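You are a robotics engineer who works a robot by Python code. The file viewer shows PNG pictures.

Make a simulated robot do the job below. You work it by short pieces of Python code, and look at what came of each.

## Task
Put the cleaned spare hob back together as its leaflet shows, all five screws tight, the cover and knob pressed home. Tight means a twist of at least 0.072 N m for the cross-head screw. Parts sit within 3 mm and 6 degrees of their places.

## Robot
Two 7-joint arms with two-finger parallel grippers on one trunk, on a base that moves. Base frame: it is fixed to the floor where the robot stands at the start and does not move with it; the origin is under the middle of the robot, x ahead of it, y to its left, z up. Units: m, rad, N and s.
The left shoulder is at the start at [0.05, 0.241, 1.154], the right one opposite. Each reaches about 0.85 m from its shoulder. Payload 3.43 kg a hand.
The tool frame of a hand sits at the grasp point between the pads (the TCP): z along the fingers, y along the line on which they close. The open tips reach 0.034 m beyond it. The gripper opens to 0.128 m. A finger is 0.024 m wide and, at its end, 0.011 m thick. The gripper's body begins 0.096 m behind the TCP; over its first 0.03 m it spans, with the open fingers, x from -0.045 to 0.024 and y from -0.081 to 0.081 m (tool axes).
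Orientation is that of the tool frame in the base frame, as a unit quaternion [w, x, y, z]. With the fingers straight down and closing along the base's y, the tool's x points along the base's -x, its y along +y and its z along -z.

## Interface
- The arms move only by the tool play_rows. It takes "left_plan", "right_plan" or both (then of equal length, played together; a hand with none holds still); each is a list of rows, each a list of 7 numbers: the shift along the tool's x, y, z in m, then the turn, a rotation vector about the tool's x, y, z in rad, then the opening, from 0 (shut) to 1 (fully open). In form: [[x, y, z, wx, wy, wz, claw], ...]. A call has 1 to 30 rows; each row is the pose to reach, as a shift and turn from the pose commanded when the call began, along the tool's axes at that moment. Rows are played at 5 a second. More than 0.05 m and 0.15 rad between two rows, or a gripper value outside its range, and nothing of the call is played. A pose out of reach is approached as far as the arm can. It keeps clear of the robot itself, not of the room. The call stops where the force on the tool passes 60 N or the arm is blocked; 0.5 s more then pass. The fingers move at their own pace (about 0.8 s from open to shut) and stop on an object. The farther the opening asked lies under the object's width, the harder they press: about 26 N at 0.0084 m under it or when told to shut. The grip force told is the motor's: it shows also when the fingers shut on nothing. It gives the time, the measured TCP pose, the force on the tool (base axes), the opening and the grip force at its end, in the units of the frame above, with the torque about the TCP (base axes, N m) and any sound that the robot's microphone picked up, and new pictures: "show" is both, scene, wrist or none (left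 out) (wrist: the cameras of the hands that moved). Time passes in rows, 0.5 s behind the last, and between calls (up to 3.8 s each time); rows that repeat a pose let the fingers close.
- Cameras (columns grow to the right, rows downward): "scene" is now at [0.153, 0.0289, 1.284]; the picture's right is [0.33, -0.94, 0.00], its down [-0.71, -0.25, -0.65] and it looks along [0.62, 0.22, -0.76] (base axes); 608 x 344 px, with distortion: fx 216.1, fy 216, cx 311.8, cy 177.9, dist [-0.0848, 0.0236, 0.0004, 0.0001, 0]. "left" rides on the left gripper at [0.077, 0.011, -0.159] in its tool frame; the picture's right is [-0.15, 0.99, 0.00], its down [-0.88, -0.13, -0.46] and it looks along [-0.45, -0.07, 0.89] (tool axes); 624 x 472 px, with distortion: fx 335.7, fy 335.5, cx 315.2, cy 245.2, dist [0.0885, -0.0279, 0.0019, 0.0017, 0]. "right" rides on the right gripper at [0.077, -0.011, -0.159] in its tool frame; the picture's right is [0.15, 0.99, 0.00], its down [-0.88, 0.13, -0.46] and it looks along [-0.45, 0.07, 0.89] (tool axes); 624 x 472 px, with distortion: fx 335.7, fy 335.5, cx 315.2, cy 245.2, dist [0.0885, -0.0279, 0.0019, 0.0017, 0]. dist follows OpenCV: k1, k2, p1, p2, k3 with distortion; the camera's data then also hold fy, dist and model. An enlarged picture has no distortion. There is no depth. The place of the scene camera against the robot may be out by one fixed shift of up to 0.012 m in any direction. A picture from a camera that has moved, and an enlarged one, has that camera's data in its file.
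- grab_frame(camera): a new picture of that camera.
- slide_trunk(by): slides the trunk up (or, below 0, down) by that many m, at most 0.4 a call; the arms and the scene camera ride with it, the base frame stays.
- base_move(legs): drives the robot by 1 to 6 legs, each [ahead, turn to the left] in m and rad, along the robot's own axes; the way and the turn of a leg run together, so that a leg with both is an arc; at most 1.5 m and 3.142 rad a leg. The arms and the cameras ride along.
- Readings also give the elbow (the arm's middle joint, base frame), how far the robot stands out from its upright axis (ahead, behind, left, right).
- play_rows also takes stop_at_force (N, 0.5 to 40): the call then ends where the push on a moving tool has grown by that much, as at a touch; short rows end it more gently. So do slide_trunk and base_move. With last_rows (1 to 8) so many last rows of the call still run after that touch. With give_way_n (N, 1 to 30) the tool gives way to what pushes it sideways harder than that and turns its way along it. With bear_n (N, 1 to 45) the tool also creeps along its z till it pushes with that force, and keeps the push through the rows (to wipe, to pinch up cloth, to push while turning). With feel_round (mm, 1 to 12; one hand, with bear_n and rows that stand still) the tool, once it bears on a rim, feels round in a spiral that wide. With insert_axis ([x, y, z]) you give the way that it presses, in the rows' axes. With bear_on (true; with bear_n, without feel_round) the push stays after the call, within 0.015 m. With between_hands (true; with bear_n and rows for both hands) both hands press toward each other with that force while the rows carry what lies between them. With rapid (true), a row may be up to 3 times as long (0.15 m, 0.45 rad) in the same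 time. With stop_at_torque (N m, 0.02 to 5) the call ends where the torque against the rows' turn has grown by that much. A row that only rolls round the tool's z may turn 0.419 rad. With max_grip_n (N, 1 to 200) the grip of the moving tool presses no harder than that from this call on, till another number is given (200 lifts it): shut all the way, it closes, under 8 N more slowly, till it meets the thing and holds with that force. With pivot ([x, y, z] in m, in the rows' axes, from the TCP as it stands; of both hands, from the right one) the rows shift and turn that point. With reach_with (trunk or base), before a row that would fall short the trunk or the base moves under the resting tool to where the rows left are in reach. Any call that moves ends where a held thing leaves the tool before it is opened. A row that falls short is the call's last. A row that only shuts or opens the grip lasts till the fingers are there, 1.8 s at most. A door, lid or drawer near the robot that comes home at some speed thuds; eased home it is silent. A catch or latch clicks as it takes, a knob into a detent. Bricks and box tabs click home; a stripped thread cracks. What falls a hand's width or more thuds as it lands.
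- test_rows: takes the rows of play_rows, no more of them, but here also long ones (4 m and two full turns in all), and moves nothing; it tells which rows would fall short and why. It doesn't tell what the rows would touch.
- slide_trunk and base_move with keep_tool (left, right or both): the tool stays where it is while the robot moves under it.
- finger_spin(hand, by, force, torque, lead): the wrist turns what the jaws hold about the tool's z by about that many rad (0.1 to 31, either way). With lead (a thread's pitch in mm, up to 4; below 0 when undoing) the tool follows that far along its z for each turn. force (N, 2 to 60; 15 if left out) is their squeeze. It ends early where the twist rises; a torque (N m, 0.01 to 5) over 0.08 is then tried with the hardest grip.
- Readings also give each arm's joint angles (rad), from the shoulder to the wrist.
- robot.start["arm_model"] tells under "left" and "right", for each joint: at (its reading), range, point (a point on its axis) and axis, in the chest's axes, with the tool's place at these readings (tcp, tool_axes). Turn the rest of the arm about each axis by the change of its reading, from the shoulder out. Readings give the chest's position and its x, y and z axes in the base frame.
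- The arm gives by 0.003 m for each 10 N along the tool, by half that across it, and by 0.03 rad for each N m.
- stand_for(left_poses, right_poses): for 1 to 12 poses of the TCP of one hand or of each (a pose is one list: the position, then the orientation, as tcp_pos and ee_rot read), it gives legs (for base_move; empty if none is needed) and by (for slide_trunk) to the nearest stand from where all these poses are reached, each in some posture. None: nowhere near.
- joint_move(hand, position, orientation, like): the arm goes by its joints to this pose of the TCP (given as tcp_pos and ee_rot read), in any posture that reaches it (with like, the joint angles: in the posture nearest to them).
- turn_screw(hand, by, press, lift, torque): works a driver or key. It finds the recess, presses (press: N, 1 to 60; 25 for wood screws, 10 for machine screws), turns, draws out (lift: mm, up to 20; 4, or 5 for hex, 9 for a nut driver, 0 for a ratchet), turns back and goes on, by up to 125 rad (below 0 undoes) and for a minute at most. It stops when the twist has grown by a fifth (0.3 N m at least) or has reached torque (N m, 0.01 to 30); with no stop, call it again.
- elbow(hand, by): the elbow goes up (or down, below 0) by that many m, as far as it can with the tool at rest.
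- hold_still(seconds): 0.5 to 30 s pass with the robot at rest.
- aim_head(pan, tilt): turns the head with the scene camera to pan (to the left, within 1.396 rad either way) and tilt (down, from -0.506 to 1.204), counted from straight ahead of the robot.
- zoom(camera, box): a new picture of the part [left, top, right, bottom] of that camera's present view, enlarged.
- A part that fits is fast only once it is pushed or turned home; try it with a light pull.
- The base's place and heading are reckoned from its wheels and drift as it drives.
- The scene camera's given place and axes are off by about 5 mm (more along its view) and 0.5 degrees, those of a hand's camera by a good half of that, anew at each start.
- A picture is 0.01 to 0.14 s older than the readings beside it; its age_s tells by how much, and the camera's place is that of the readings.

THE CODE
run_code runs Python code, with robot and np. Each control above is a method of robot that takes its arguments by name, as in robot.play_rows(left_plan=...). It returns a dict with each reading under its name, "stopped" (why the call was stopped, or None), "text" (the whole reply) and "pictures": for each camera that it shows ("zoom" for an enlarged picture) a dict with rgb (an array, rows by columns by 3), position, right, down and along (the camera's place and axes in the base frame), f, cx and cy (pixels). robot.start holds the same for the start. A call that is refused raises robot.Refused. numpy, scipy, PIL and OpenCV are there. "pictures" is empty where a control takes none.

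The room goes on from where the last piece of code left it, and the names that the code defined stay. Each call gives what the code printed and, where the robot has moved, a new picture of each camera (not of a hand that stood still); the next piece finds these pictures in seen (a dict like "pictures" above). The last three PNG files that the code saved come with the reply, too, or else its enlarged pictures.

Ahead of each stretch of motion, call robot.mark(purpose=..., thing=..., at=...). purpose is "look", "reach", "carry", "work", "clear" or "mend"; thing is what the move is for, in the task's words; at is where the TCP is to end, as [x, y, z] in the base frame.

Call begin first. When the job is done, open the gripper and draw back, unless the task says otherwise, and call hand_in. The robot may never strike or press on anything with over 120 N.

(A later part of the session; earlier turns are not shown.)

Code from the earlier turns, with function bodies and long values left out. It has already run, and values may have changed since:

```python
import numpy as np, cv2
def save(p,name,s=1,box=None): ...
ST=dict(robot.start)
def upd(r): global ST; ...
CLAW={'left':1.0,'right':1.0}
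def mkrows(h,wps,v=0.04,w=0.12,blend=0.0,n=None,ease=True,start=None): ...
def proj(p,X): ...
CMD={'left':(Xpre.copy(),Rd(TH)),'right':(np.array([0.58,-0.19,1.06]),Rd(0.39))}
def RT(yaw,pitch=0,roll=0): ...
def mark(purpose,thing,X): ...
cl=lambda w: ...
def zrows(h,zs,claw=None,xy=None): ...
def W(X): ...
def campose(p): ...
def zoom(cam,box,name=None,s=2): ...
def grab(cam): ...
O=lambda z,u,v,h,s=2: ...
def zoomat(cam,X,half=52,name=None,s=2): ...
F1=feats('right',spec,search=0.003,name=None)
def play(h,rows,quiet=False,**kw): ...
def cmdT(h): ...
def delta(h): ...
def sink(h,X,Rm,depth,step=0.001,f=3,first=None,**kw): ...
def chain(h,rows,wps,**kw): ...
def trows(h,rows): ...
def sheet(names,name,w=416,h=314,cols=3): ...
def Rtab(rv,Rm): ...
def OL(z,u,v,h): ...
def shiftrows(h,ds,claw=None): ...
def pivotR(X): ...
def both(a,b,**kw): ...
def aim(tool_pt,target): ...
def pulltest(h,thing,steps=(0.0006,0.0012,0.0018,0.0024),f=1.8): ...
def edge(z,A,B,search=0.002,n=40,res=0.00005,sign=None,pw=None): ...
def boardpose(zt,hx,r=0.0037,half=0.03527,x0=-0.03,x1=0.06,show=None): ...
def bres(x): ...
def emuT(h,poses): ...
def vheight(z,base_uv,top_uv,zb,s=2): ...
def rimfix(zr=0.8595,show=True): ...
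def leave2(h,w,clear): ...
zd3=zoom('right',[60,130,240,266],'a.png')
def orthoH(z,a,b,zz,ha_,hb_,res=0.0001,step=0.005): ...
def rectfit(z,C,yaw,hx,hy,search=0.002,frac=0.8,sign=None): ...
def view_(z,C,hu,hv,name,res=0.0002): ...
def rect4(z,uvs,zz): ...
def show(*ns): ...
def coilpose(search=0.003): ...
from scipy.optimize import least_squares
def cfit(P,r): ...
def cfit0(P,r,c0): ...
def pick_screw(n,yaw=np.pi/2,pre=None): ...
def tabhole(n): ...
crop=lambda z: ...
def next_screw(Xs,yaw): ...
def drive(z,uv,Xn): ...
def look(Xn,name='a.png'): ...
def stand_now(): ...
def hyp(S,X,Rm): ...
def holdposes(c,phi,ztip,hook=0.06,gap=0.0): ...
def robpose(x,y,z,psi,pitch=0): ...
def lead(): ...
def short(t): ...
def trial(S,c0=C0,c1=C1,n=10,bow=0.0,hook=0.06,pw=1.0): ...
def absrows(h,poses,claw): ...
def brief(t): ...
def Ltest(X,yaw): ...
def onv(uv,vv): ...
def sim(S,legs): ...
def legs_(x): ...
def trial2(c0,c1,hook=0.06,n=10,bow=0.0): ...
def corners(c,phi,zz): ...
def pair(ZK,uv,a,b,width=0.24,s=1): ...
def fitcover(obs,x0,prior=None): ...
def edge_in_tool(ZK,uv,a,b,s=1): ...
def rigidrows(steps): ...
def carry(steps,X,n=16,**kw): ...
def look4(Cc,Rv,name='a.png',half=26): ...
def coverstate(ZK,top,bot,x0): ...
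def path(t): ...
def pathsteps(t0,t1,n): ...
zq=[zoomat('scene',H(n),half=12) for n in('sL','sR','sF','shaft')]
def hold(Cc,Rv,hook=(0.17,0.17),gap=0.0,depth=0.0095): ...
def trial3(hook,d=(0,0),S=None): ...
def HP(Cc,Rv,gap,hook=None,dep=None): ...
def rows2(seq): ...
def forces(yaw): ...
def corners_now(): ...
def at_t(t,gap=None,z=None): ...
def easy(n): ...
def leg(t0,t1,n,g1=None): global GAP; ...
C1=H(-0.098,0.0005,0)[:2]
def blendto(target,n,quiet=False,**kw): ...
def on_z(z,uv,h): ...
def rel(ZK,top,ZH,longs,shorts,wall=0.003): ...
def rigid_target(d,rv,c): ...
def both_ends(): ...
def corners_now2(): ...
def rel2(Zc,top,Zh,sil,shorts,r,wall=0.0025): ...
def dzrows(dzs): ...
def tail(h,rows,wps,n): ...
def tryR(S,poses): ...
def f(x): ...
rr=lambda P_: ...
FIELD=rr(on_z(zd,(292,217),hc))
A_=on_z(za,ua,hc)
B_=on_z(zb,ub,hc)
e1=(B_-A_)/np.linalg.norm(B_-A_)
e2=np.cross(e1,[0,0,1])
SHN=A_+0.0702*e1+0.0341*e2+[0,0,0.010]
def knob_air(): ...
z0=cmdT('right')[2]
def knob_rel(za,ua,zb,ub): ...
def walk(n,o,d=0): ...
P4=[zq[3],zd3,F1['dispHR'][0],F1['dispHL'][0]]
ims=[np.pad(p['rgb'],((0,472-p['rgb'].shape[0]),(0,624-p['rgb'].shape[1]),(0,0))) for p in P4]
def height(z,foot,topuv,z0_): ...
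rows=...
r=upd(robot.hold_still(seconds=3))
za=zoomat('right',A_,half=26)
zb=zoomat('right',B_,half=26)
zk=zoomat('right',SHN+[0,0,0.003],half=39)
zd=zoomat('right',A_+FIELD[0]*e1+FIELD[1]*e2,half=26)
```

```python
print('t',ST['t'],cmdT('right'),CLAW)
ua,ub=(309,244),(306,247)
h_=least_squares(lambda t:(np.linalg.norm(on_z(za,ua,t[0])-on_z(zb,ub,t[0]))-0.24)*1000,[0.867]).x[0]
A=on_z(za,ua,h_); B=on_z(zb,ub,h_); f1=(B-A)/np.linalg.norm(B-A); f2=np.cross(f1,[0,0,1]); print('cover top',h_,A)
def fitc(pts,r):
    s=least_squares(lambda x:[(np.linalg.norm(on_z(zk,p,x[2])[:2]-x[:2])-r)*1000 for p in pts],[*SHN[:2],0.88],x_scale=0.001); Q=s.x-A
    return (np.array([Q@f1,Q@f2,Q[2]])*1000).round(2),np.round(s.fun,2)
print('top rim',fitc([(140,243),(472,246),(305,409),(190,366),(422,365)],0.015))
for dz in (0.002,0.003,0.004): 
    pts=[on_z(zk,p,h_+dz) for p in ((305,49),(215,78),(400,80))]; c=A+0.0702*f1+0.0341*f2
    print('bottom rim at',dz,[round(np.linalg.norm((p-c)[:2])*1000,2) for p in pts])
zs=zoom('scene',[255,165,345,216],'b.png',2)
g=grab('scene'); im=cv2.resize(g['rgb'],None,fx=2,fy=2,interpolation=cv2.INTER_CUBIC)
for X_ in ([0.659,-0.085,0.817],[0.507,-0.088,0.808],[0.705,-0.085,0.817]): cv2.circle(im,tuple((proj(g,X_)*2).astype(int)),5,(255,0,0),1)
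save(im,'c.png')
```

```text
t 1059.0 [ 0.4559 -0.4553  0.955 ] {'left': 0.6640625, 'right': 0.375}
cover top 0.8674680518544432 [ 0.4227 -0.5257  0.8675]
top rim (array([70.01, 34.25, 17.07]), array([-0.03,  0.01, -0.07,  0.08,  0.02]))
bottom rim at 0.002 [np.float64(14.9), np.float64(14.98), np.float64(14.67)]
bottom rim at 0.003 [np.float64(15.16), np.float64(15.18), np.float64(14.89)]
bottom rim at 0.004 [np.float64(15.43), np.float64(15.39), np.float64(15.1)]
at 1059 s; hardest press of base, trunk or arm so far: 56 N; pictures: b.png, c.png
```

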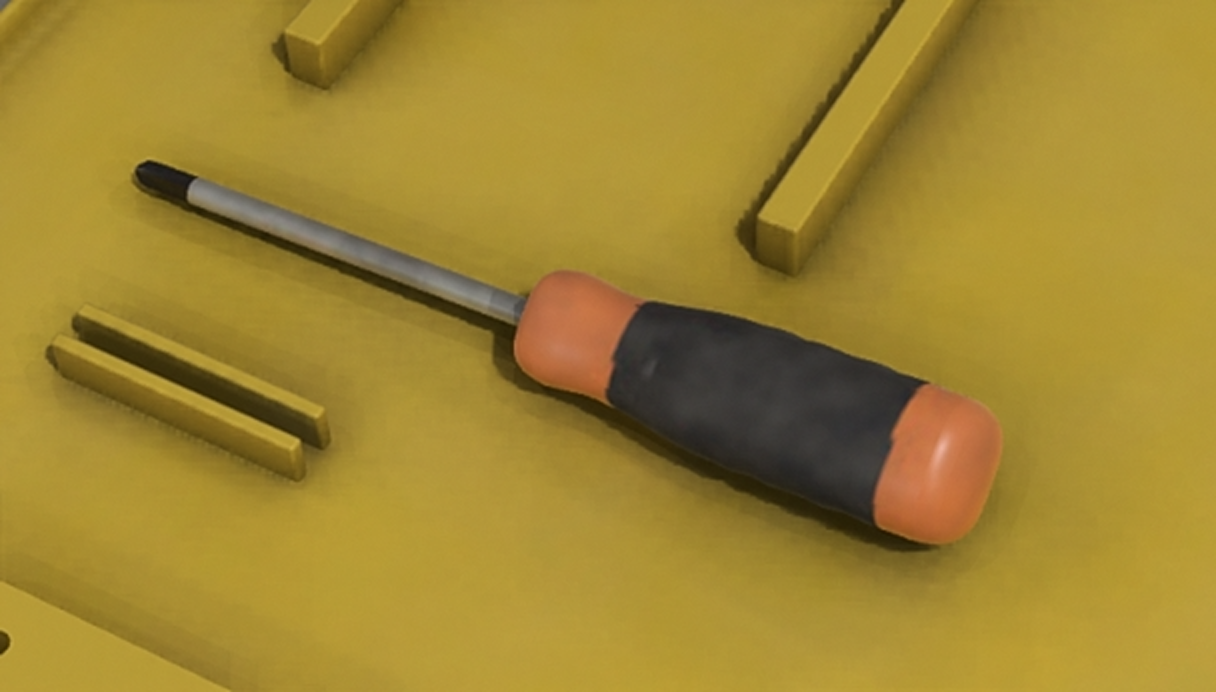

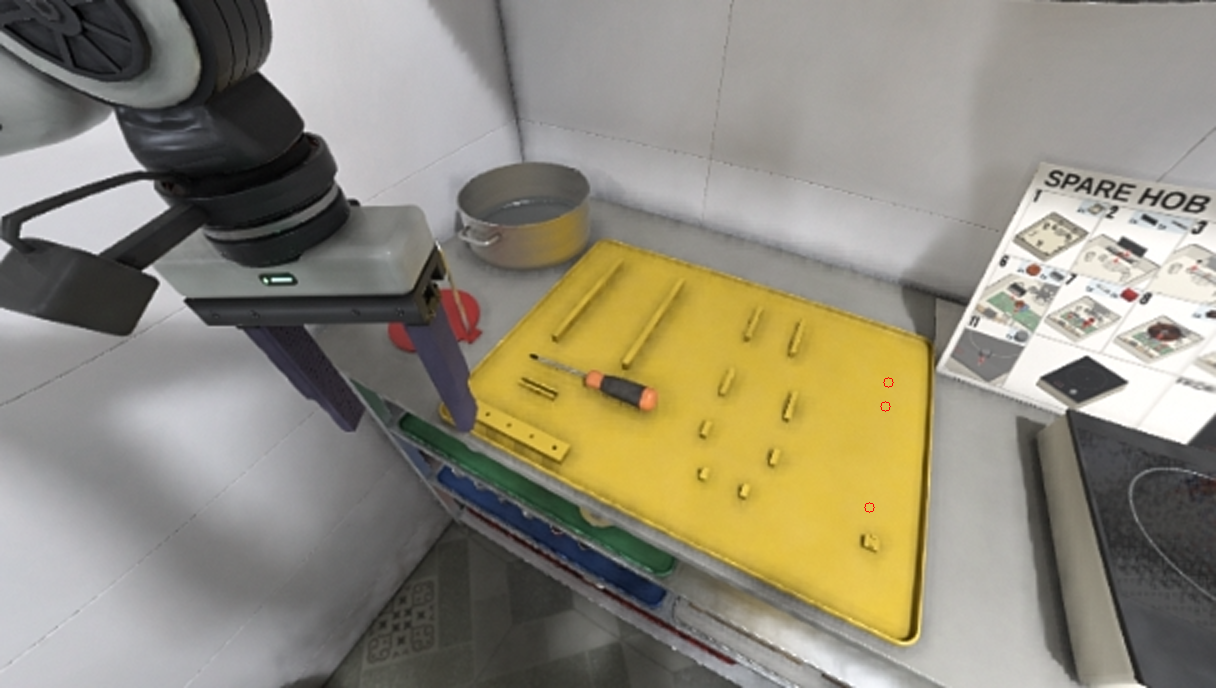

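```python
tipS=np.array(O(zs,136,175,0.809)); buttS=np.array(O(zs,1000,472,0.820)); neckS=np.array(O(zs,520,312,0.814))
dS=tipS-buttS; psi=np.arctan2(dS[1],dS[0]); eS=np.array([np.cos(psi),np.sin(psi),0]); print(tipS,buttS,neckS,psi)
GS=buttS+0.046*eS; GS[2]=0.8397; print(GS)
X=GS+[0,0,0.045]
rows=mkrows('right',[(W([0.56,-0.17,0.955]),None,None),(W([X[0]+0.003,X[1]-0.03,0.94]),RT(psi),cl(0.052)),(W(X),None,None)],v=0.045,blend=0.04,start=CMD['right'])
rows=mkrows('right',[(W([0.56,-0.17,0.955]),RT(1.1),None),(W([X[0]+0.003,X[1]-0.03,0.94]),RT(psi),cl(0.052)),(W(X),None,None)],v=0.045,blend=0.04,start=CMD['right'])
assert trows('right',rows)
mark('reach','screwdriver',W(X))
r=play('right',rows)
zk=zoom('right',[190,90,440,279],'b.png',2)
```

```text
[0.5129 0.3983 0.809 ] [0.5225 0.1935 0.82  ] [0.5164 0.3011 0.814 ] 1.617545952405468
[0.5203 0.2394 0.8397]
18 rows: every row is in reach
right F [-0.1 -0.1 -0.1] M [ 0.02 -0.01  0.  ] w 0.0519 g 0.0
  t 1063.0 | hardest press of base, trunk or arm so far: 56 N / stops so far: 1
  right at [0.5192 0.2399 0.8901] ypr [1.615 0.005 0.006] err mm [-1.2  0.5  5.4] mrad [ 5.  6. -3.] q [ 1.4   0.16 -1.4   1.29  1.38 -1.66 -0.01]
at 1063 s; hardest press of base, trunk or arm so far: 56 N; pictures: scene, right, b.png
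```

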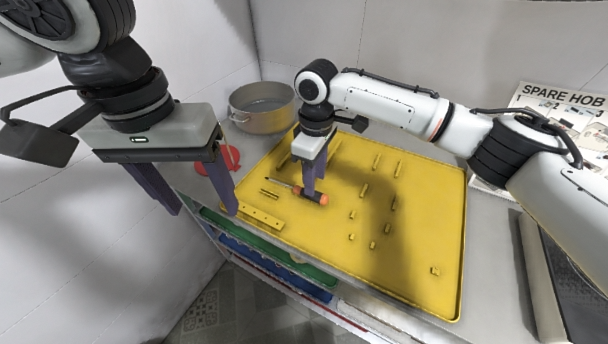

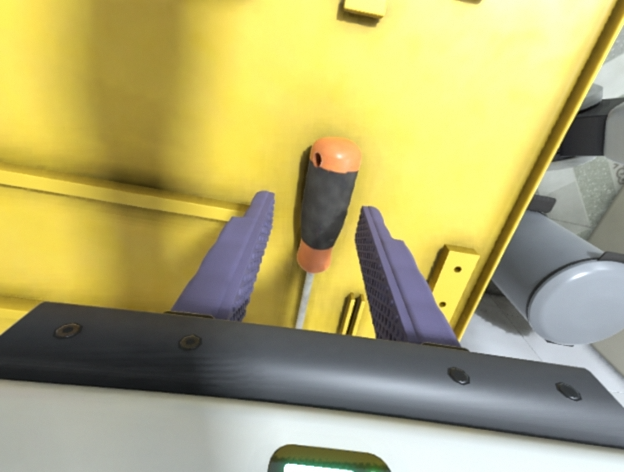

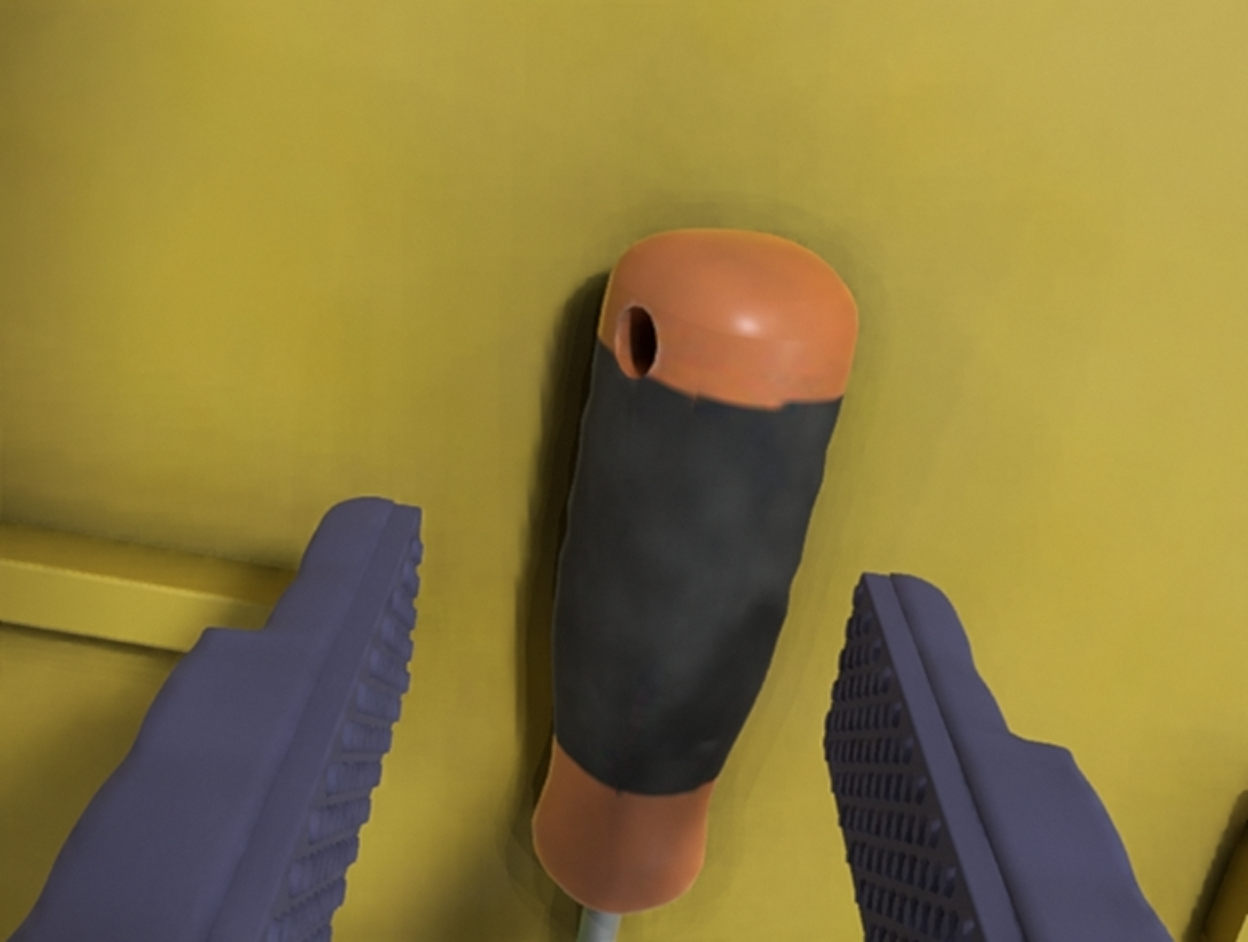

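```python
a1,a2=np.array(O(zk,598,335,0.820)),np.array(O(zk,852,375,0.820)); b1,b2=np.array(O(zk,553,745,0.817)),np.array(O(zk,715,772,0.817)); bt=np.array(O(zk,742,232,0.820))
g=grab('right'); sh=on_z(g,(301,322),0.812); ca=(a1+a2)/2; cb=(b1+b2)/2
print('width',np.linalg.norm(a1-a2),ca,cb,sh,'butt',bt,'bar',O(zk,280,610,0.823))
dS=sh-ca; psi=np.arctan2(dS[1],dS[0]); eS=np.array([np.cos(psi),np.sin(psi),0]); GS=ca+eS*((bt-ca)@eS+0.046); print(psi,GS)
dl=delta('right'); print(dl)
X=np.r_[(GS-dl[0]*0.7)[:2],0.8405]
rows=mkrows('right',[(W([X[0],X[1],0.868]),RT(psi-dl[1]),cl(0.046)),(W(X+[0,0,0.004]),None,None)],v=0.012,blend=0.005,start=CMD['right'])
p,R0=CMD['right']
for dz in (0.002,0.0): rows.append([float(a) for a in R0.T@(W(X+[0,0,dz])-p)]+rows[-1][3:])
mark('reach','screwdriver',W(X))
r=play('right',rows,stop_at_force=3.5); print(delta('right'))
zk=zoom('right',[190,90,440,279],'b.png',1)
```

```text
width 0.035147159433827846 [0.512  0.2133 0.82  ] [0.512  0.2777 0.817 ] [0.51   0.3622 0.812 ] butt [0.5134 0.1971 0.82  ] bar [0.5675 0.2609 0.823 ]
1.5837876188538391 [0.5116 0.2431 0.82  ]
(array([-0.0003,  0.0007,  0.0065]), np.float64(-0.0032709802980834812))
right F [-0.1 -0.3 -0.2] M [ 0.04 -0.03 -0.02] w 0.0467 g 0.1
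  t 1065.5 | hardest press of base, trunk or arm so far: 56 N / stops so far: 1
  right at [0.5092 0.2431 0.8451] ypr [1.591 0.005 0.006] err mm [-2.6  0.5  4.6] mrad [5. 6. 4.] q [ 1.34  0.14 -1.46  1.28  1.34 -1.57  0.02]
(array([-0.0032, -0.0003,  0.004 ]), np.float64(0.0031317511925894603))
at 1066 s; hardest press of base, trunk or arm so far: 56 N; pictures: scene, right, b.png
```

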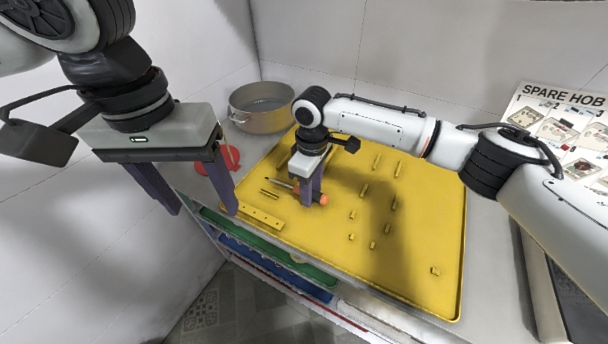

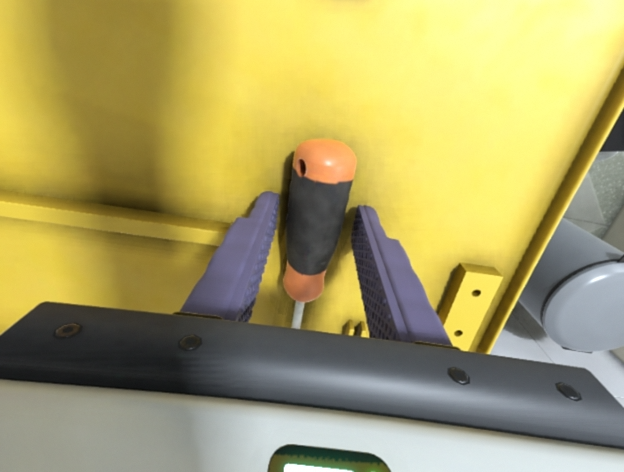

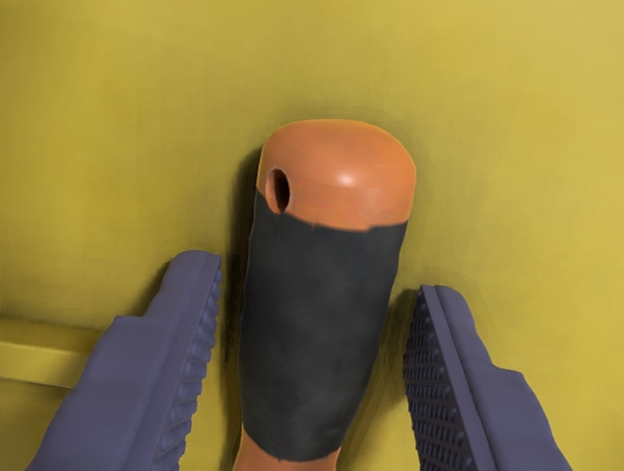

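```python
c=cmdT('right')+[0.002,0,-0.004]; xy=W(c); z0=c[2]
pre=zrows('right',[z0],xy=xy)+zrows('right',[z0],claw=0.0,xy=xy)+zrows('right',[z0+0.003,z0+0.012],claw=0.0,xy=xy)
HOMEP=np.array([0.654,-0.083,0.8405])
rows=chain('right',pre,[([c[0]+0.004,c[1]-0.012,0.895],None),([HOMEP[0]-0.006,HOMEP[1]+0.015,0.895],RT(3.13)),(HOMEP+[0,0,0.014],None)],v=0.04,w=0.12,blend=0.025)
assert trows('right',rows)
mark('carry','screwdriver',W(HOMEP))
r=play('right',rows); print(delta('right'))
```

```text
20 rows: every row is in reach
right F [ 0.3 -0.8 -0.5] M [ 0.02 -0.04 -0.01] w 0.033 g 25.9
  t 1070.4 | hardest press of base, trunk or arm so far: 56 N / stops so far: 1
  right at [ 0.6543 -0.083   0.8567] ypr [ 3.125  0.002 -0.009] err mm [ 0.3 -0.   2.2] mrad [ 9.  2. -5.] q [ 1.31  1.09 -1.41  1.67  1.45 -1.51 -2.05]
(array([ 0.    , -0.0012,  0.0018]), np.float64(-0.0028901699549912507))
at 1070 s; hardest press of base, trunk or arm so far: 56 N; pictures: scene, right
```

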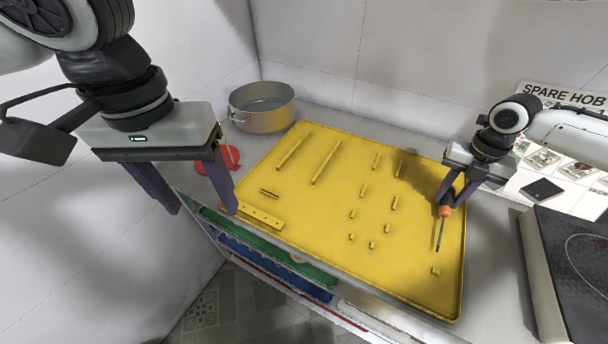

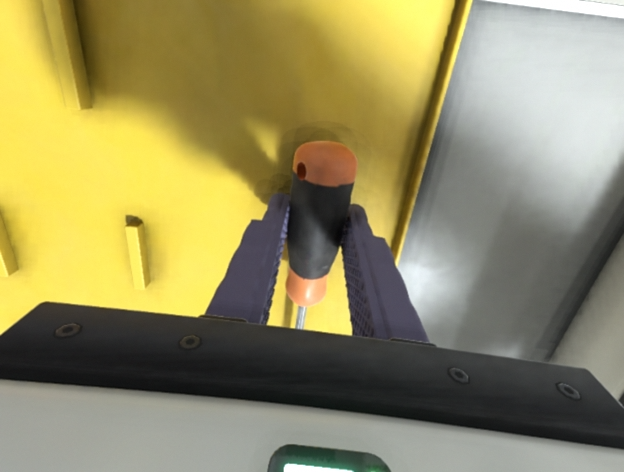

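```python
s0=robot.start['pictures']['scene']['rgb']
save(s0,'a.png',2)
z=zoom('scene',[380,160,500,330],'b.png',2)
```

```text
at 1070 s; hardest press of base, trunk or arm so far: 56 N; pictures: a.png, b.png
```

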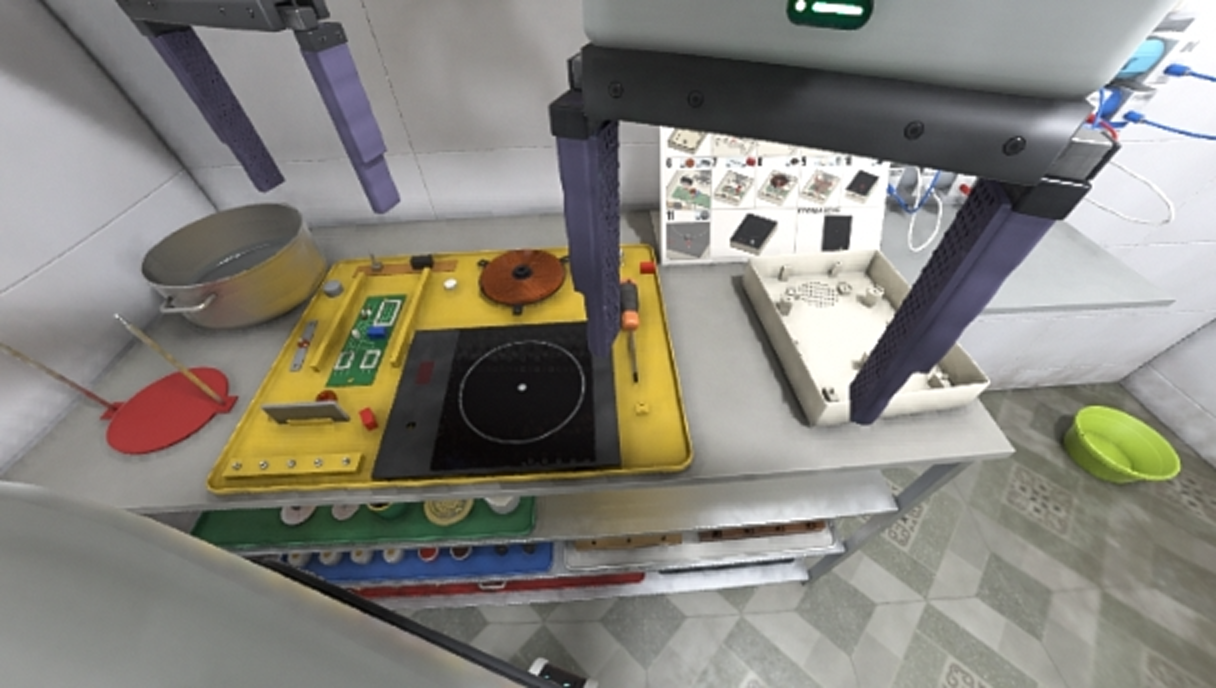

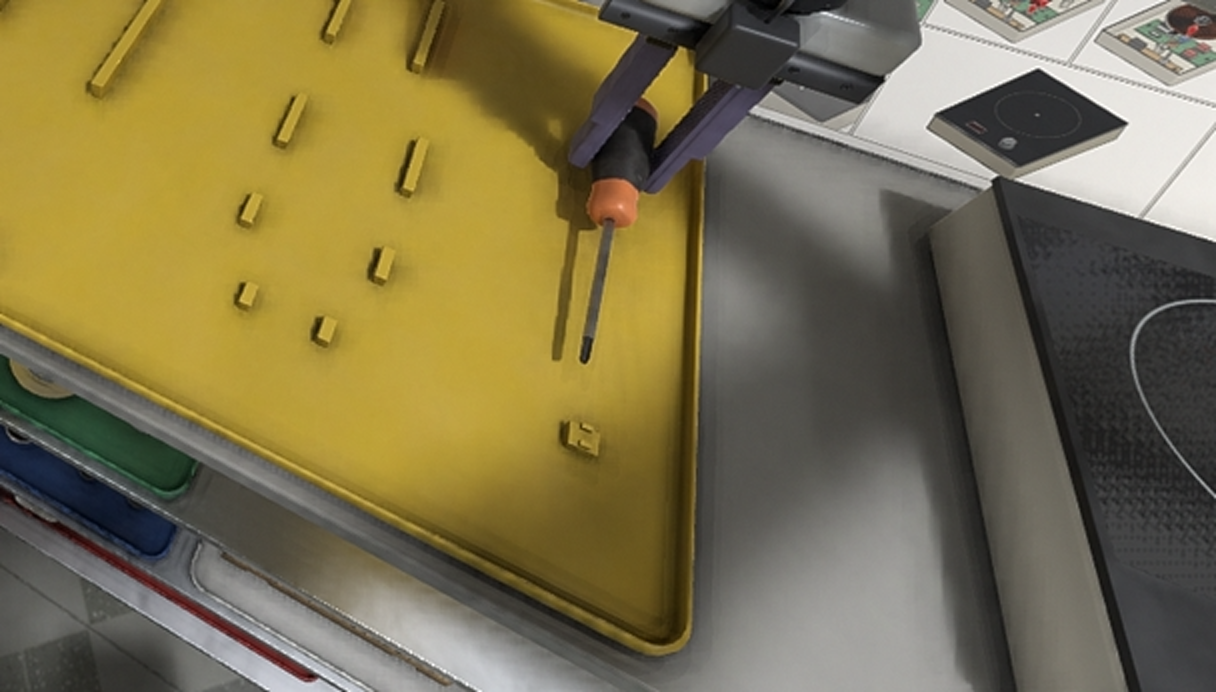

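```python
mark('carry','screwdriver',W(HOMEP))
r=sink('right',cmdT('right'),None,0.019,step=0.001,f=2.5,first=[0.005,0.009,0.012]); print(delta('right'))
```

```text
right F [-0.3 -0.1  0.1] M [-0.02  0.01 -0.01] w 0.033 g 25.7
  t 1072.7 | hardest press of base, trunk or arm so far: 56 N / stops so far: 1 / stopped in row 9 (right hand): the force on the tool changed by as much as was asked; the commanded pose now lies on the row's line, as far along as the tool got
  right at [ 0.6526 -0.0827  0.842 ] ypr [ 3.126  0.003 -0.009] err mm [-1.4  0.3  0. ] mrad [ 9.  3. -4.] q [ 1.28  1.08 -1.42  1.66  1.44 -1.48 -2.05]
  sank to 0.8420
(array([-0.0014,  0.0011,  0.0003]), np.float64(-0.0022566187282642147))
at 1073 s; hardest press of base, trunk or arm so far: 56 N; pictures: scene, right
```

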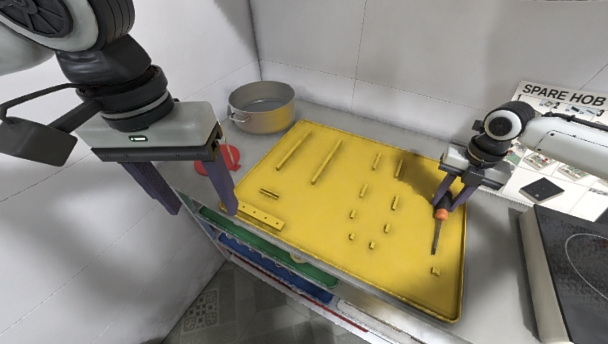

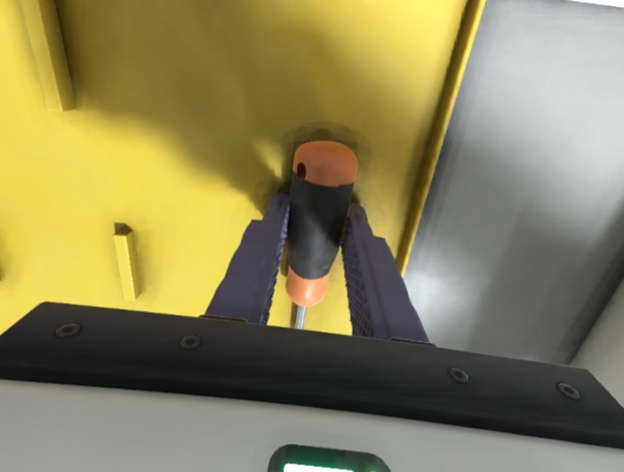

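```python
END=np.array([0.57,-0.07,1.02])
pre=leave2('right',0.052,0.04)
rows=chain('right',pre,[(END,None,0.085)],v=0.04,blend=0.02)
assert trows('right',rows)
mark('clear','screwdriver',W(END))
r=play('right',rows)
z=zoom('scene',[380,170,608,344],'b.png',2)
```

```text
11 rows: every row is in reach
right F [-0.2 -0.5 -0.3] M [ 0.03  0.02 -0.01] w 0.0847 g 0.1
  t 1075.7 | hardest press of base, trunk or arm so far: 56 N / stops so far: 1
  right at [ 0.5678 -0.0706  1.0211] ypr [ 3.134  0.001 -0.005] err mm [-2.2 -0.6  1.1] mrad [5. 1. 4.] q [ 1.58  1.12 -1.23  1.96  1.72 -1.88 -1.77]
at 1076 s; hardest press of base, trunk or arm so far: 56 N; pictures: scene, right, b.png
```

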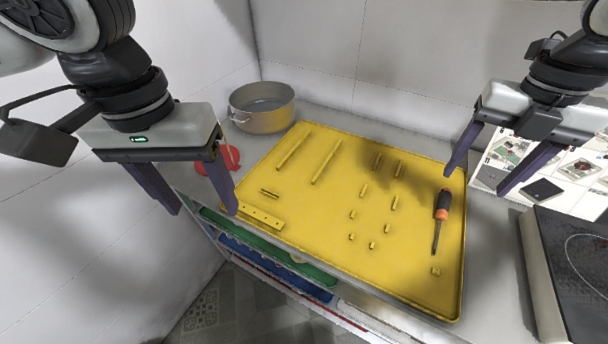

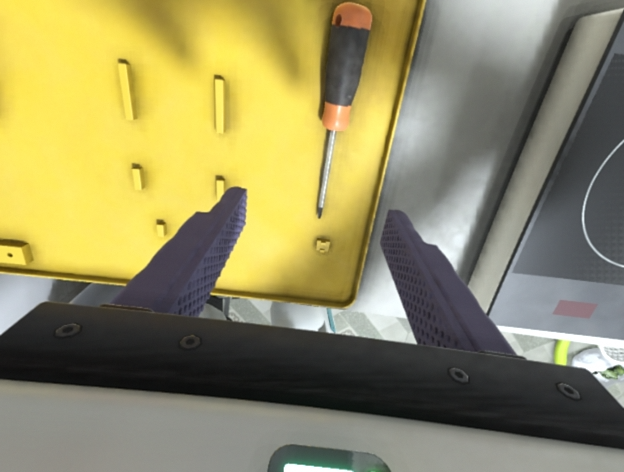

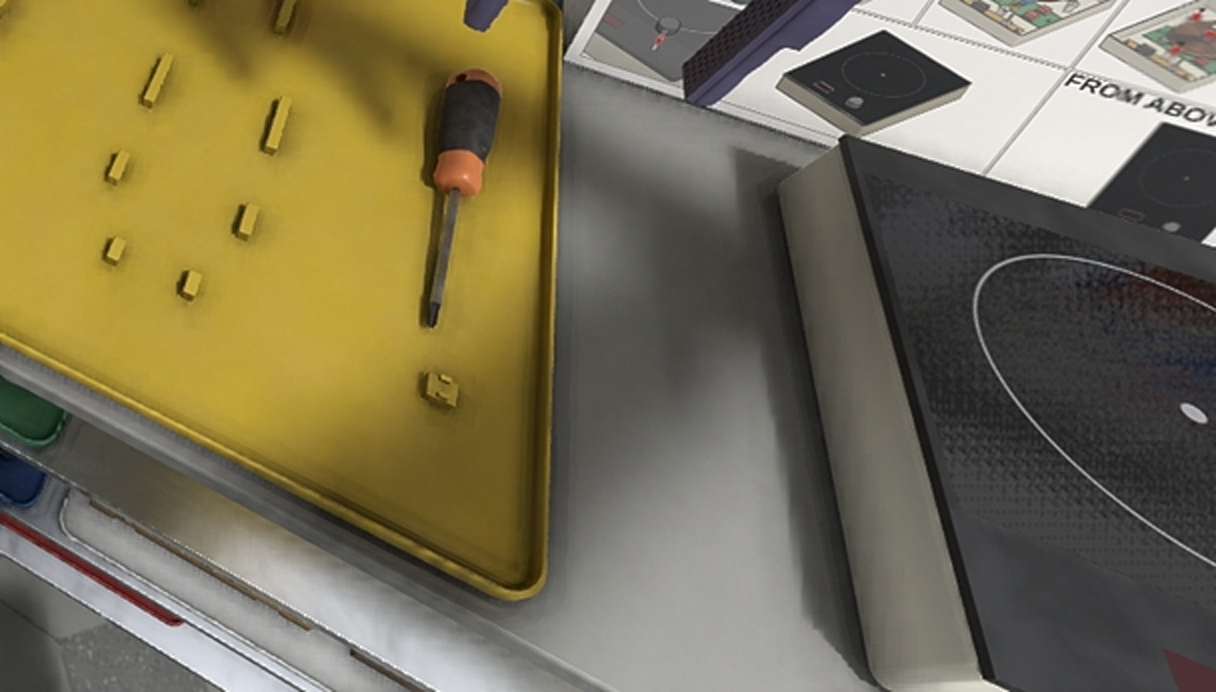

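```python
mark('look','hob',CMD['right'][0])
r=upd(robot.aim_head(pan=-1.15,tilt=0.75))
z=zoomat('scene',np.r_[C1,0.85],half=95,name='a.png',s=2)
print(ST['left_gripper_width'],ST['right_gripper_width'])
```

```text
0.0844 0.0847
at 1077 s; hardest press of base, trunk or arm so far: 56 N; pictures: scene, a.png
```

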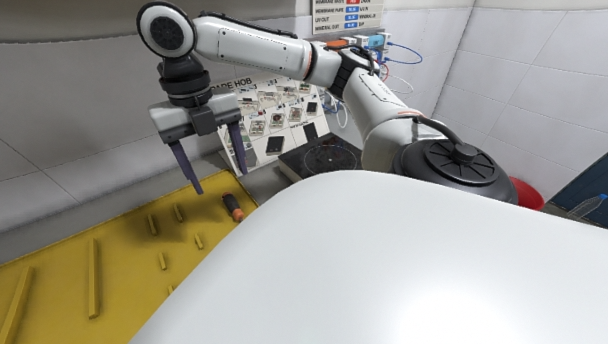

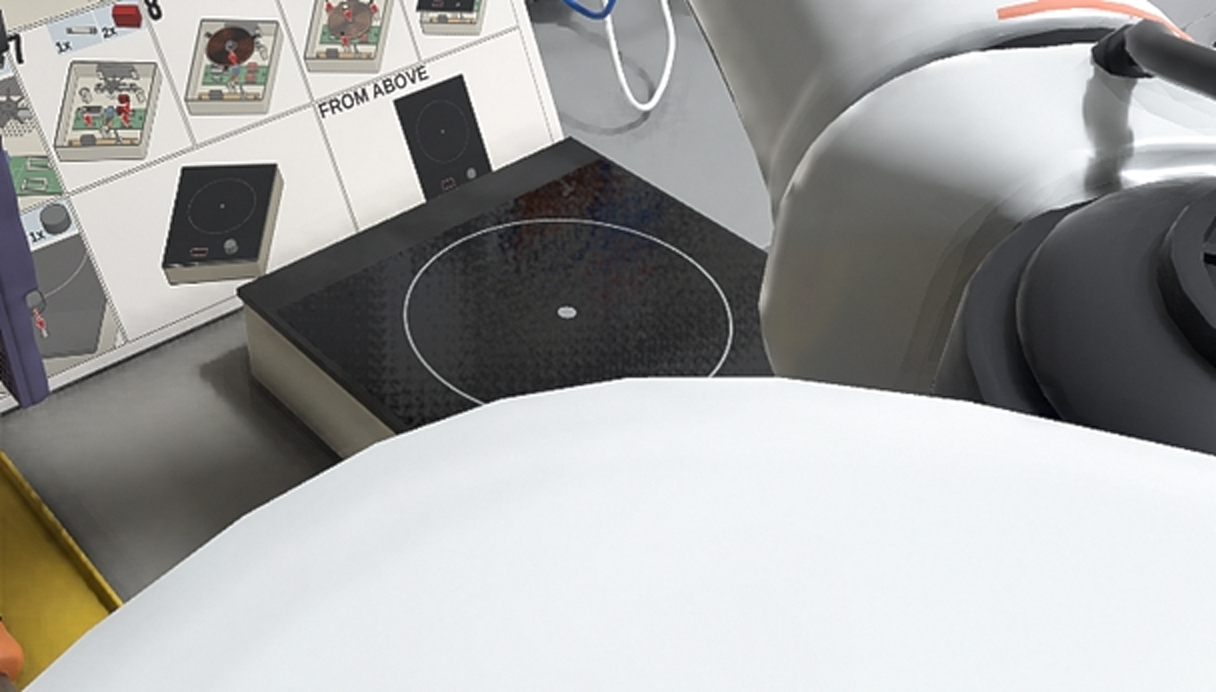

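Request:
hand_in()

```text
Handed in.
```

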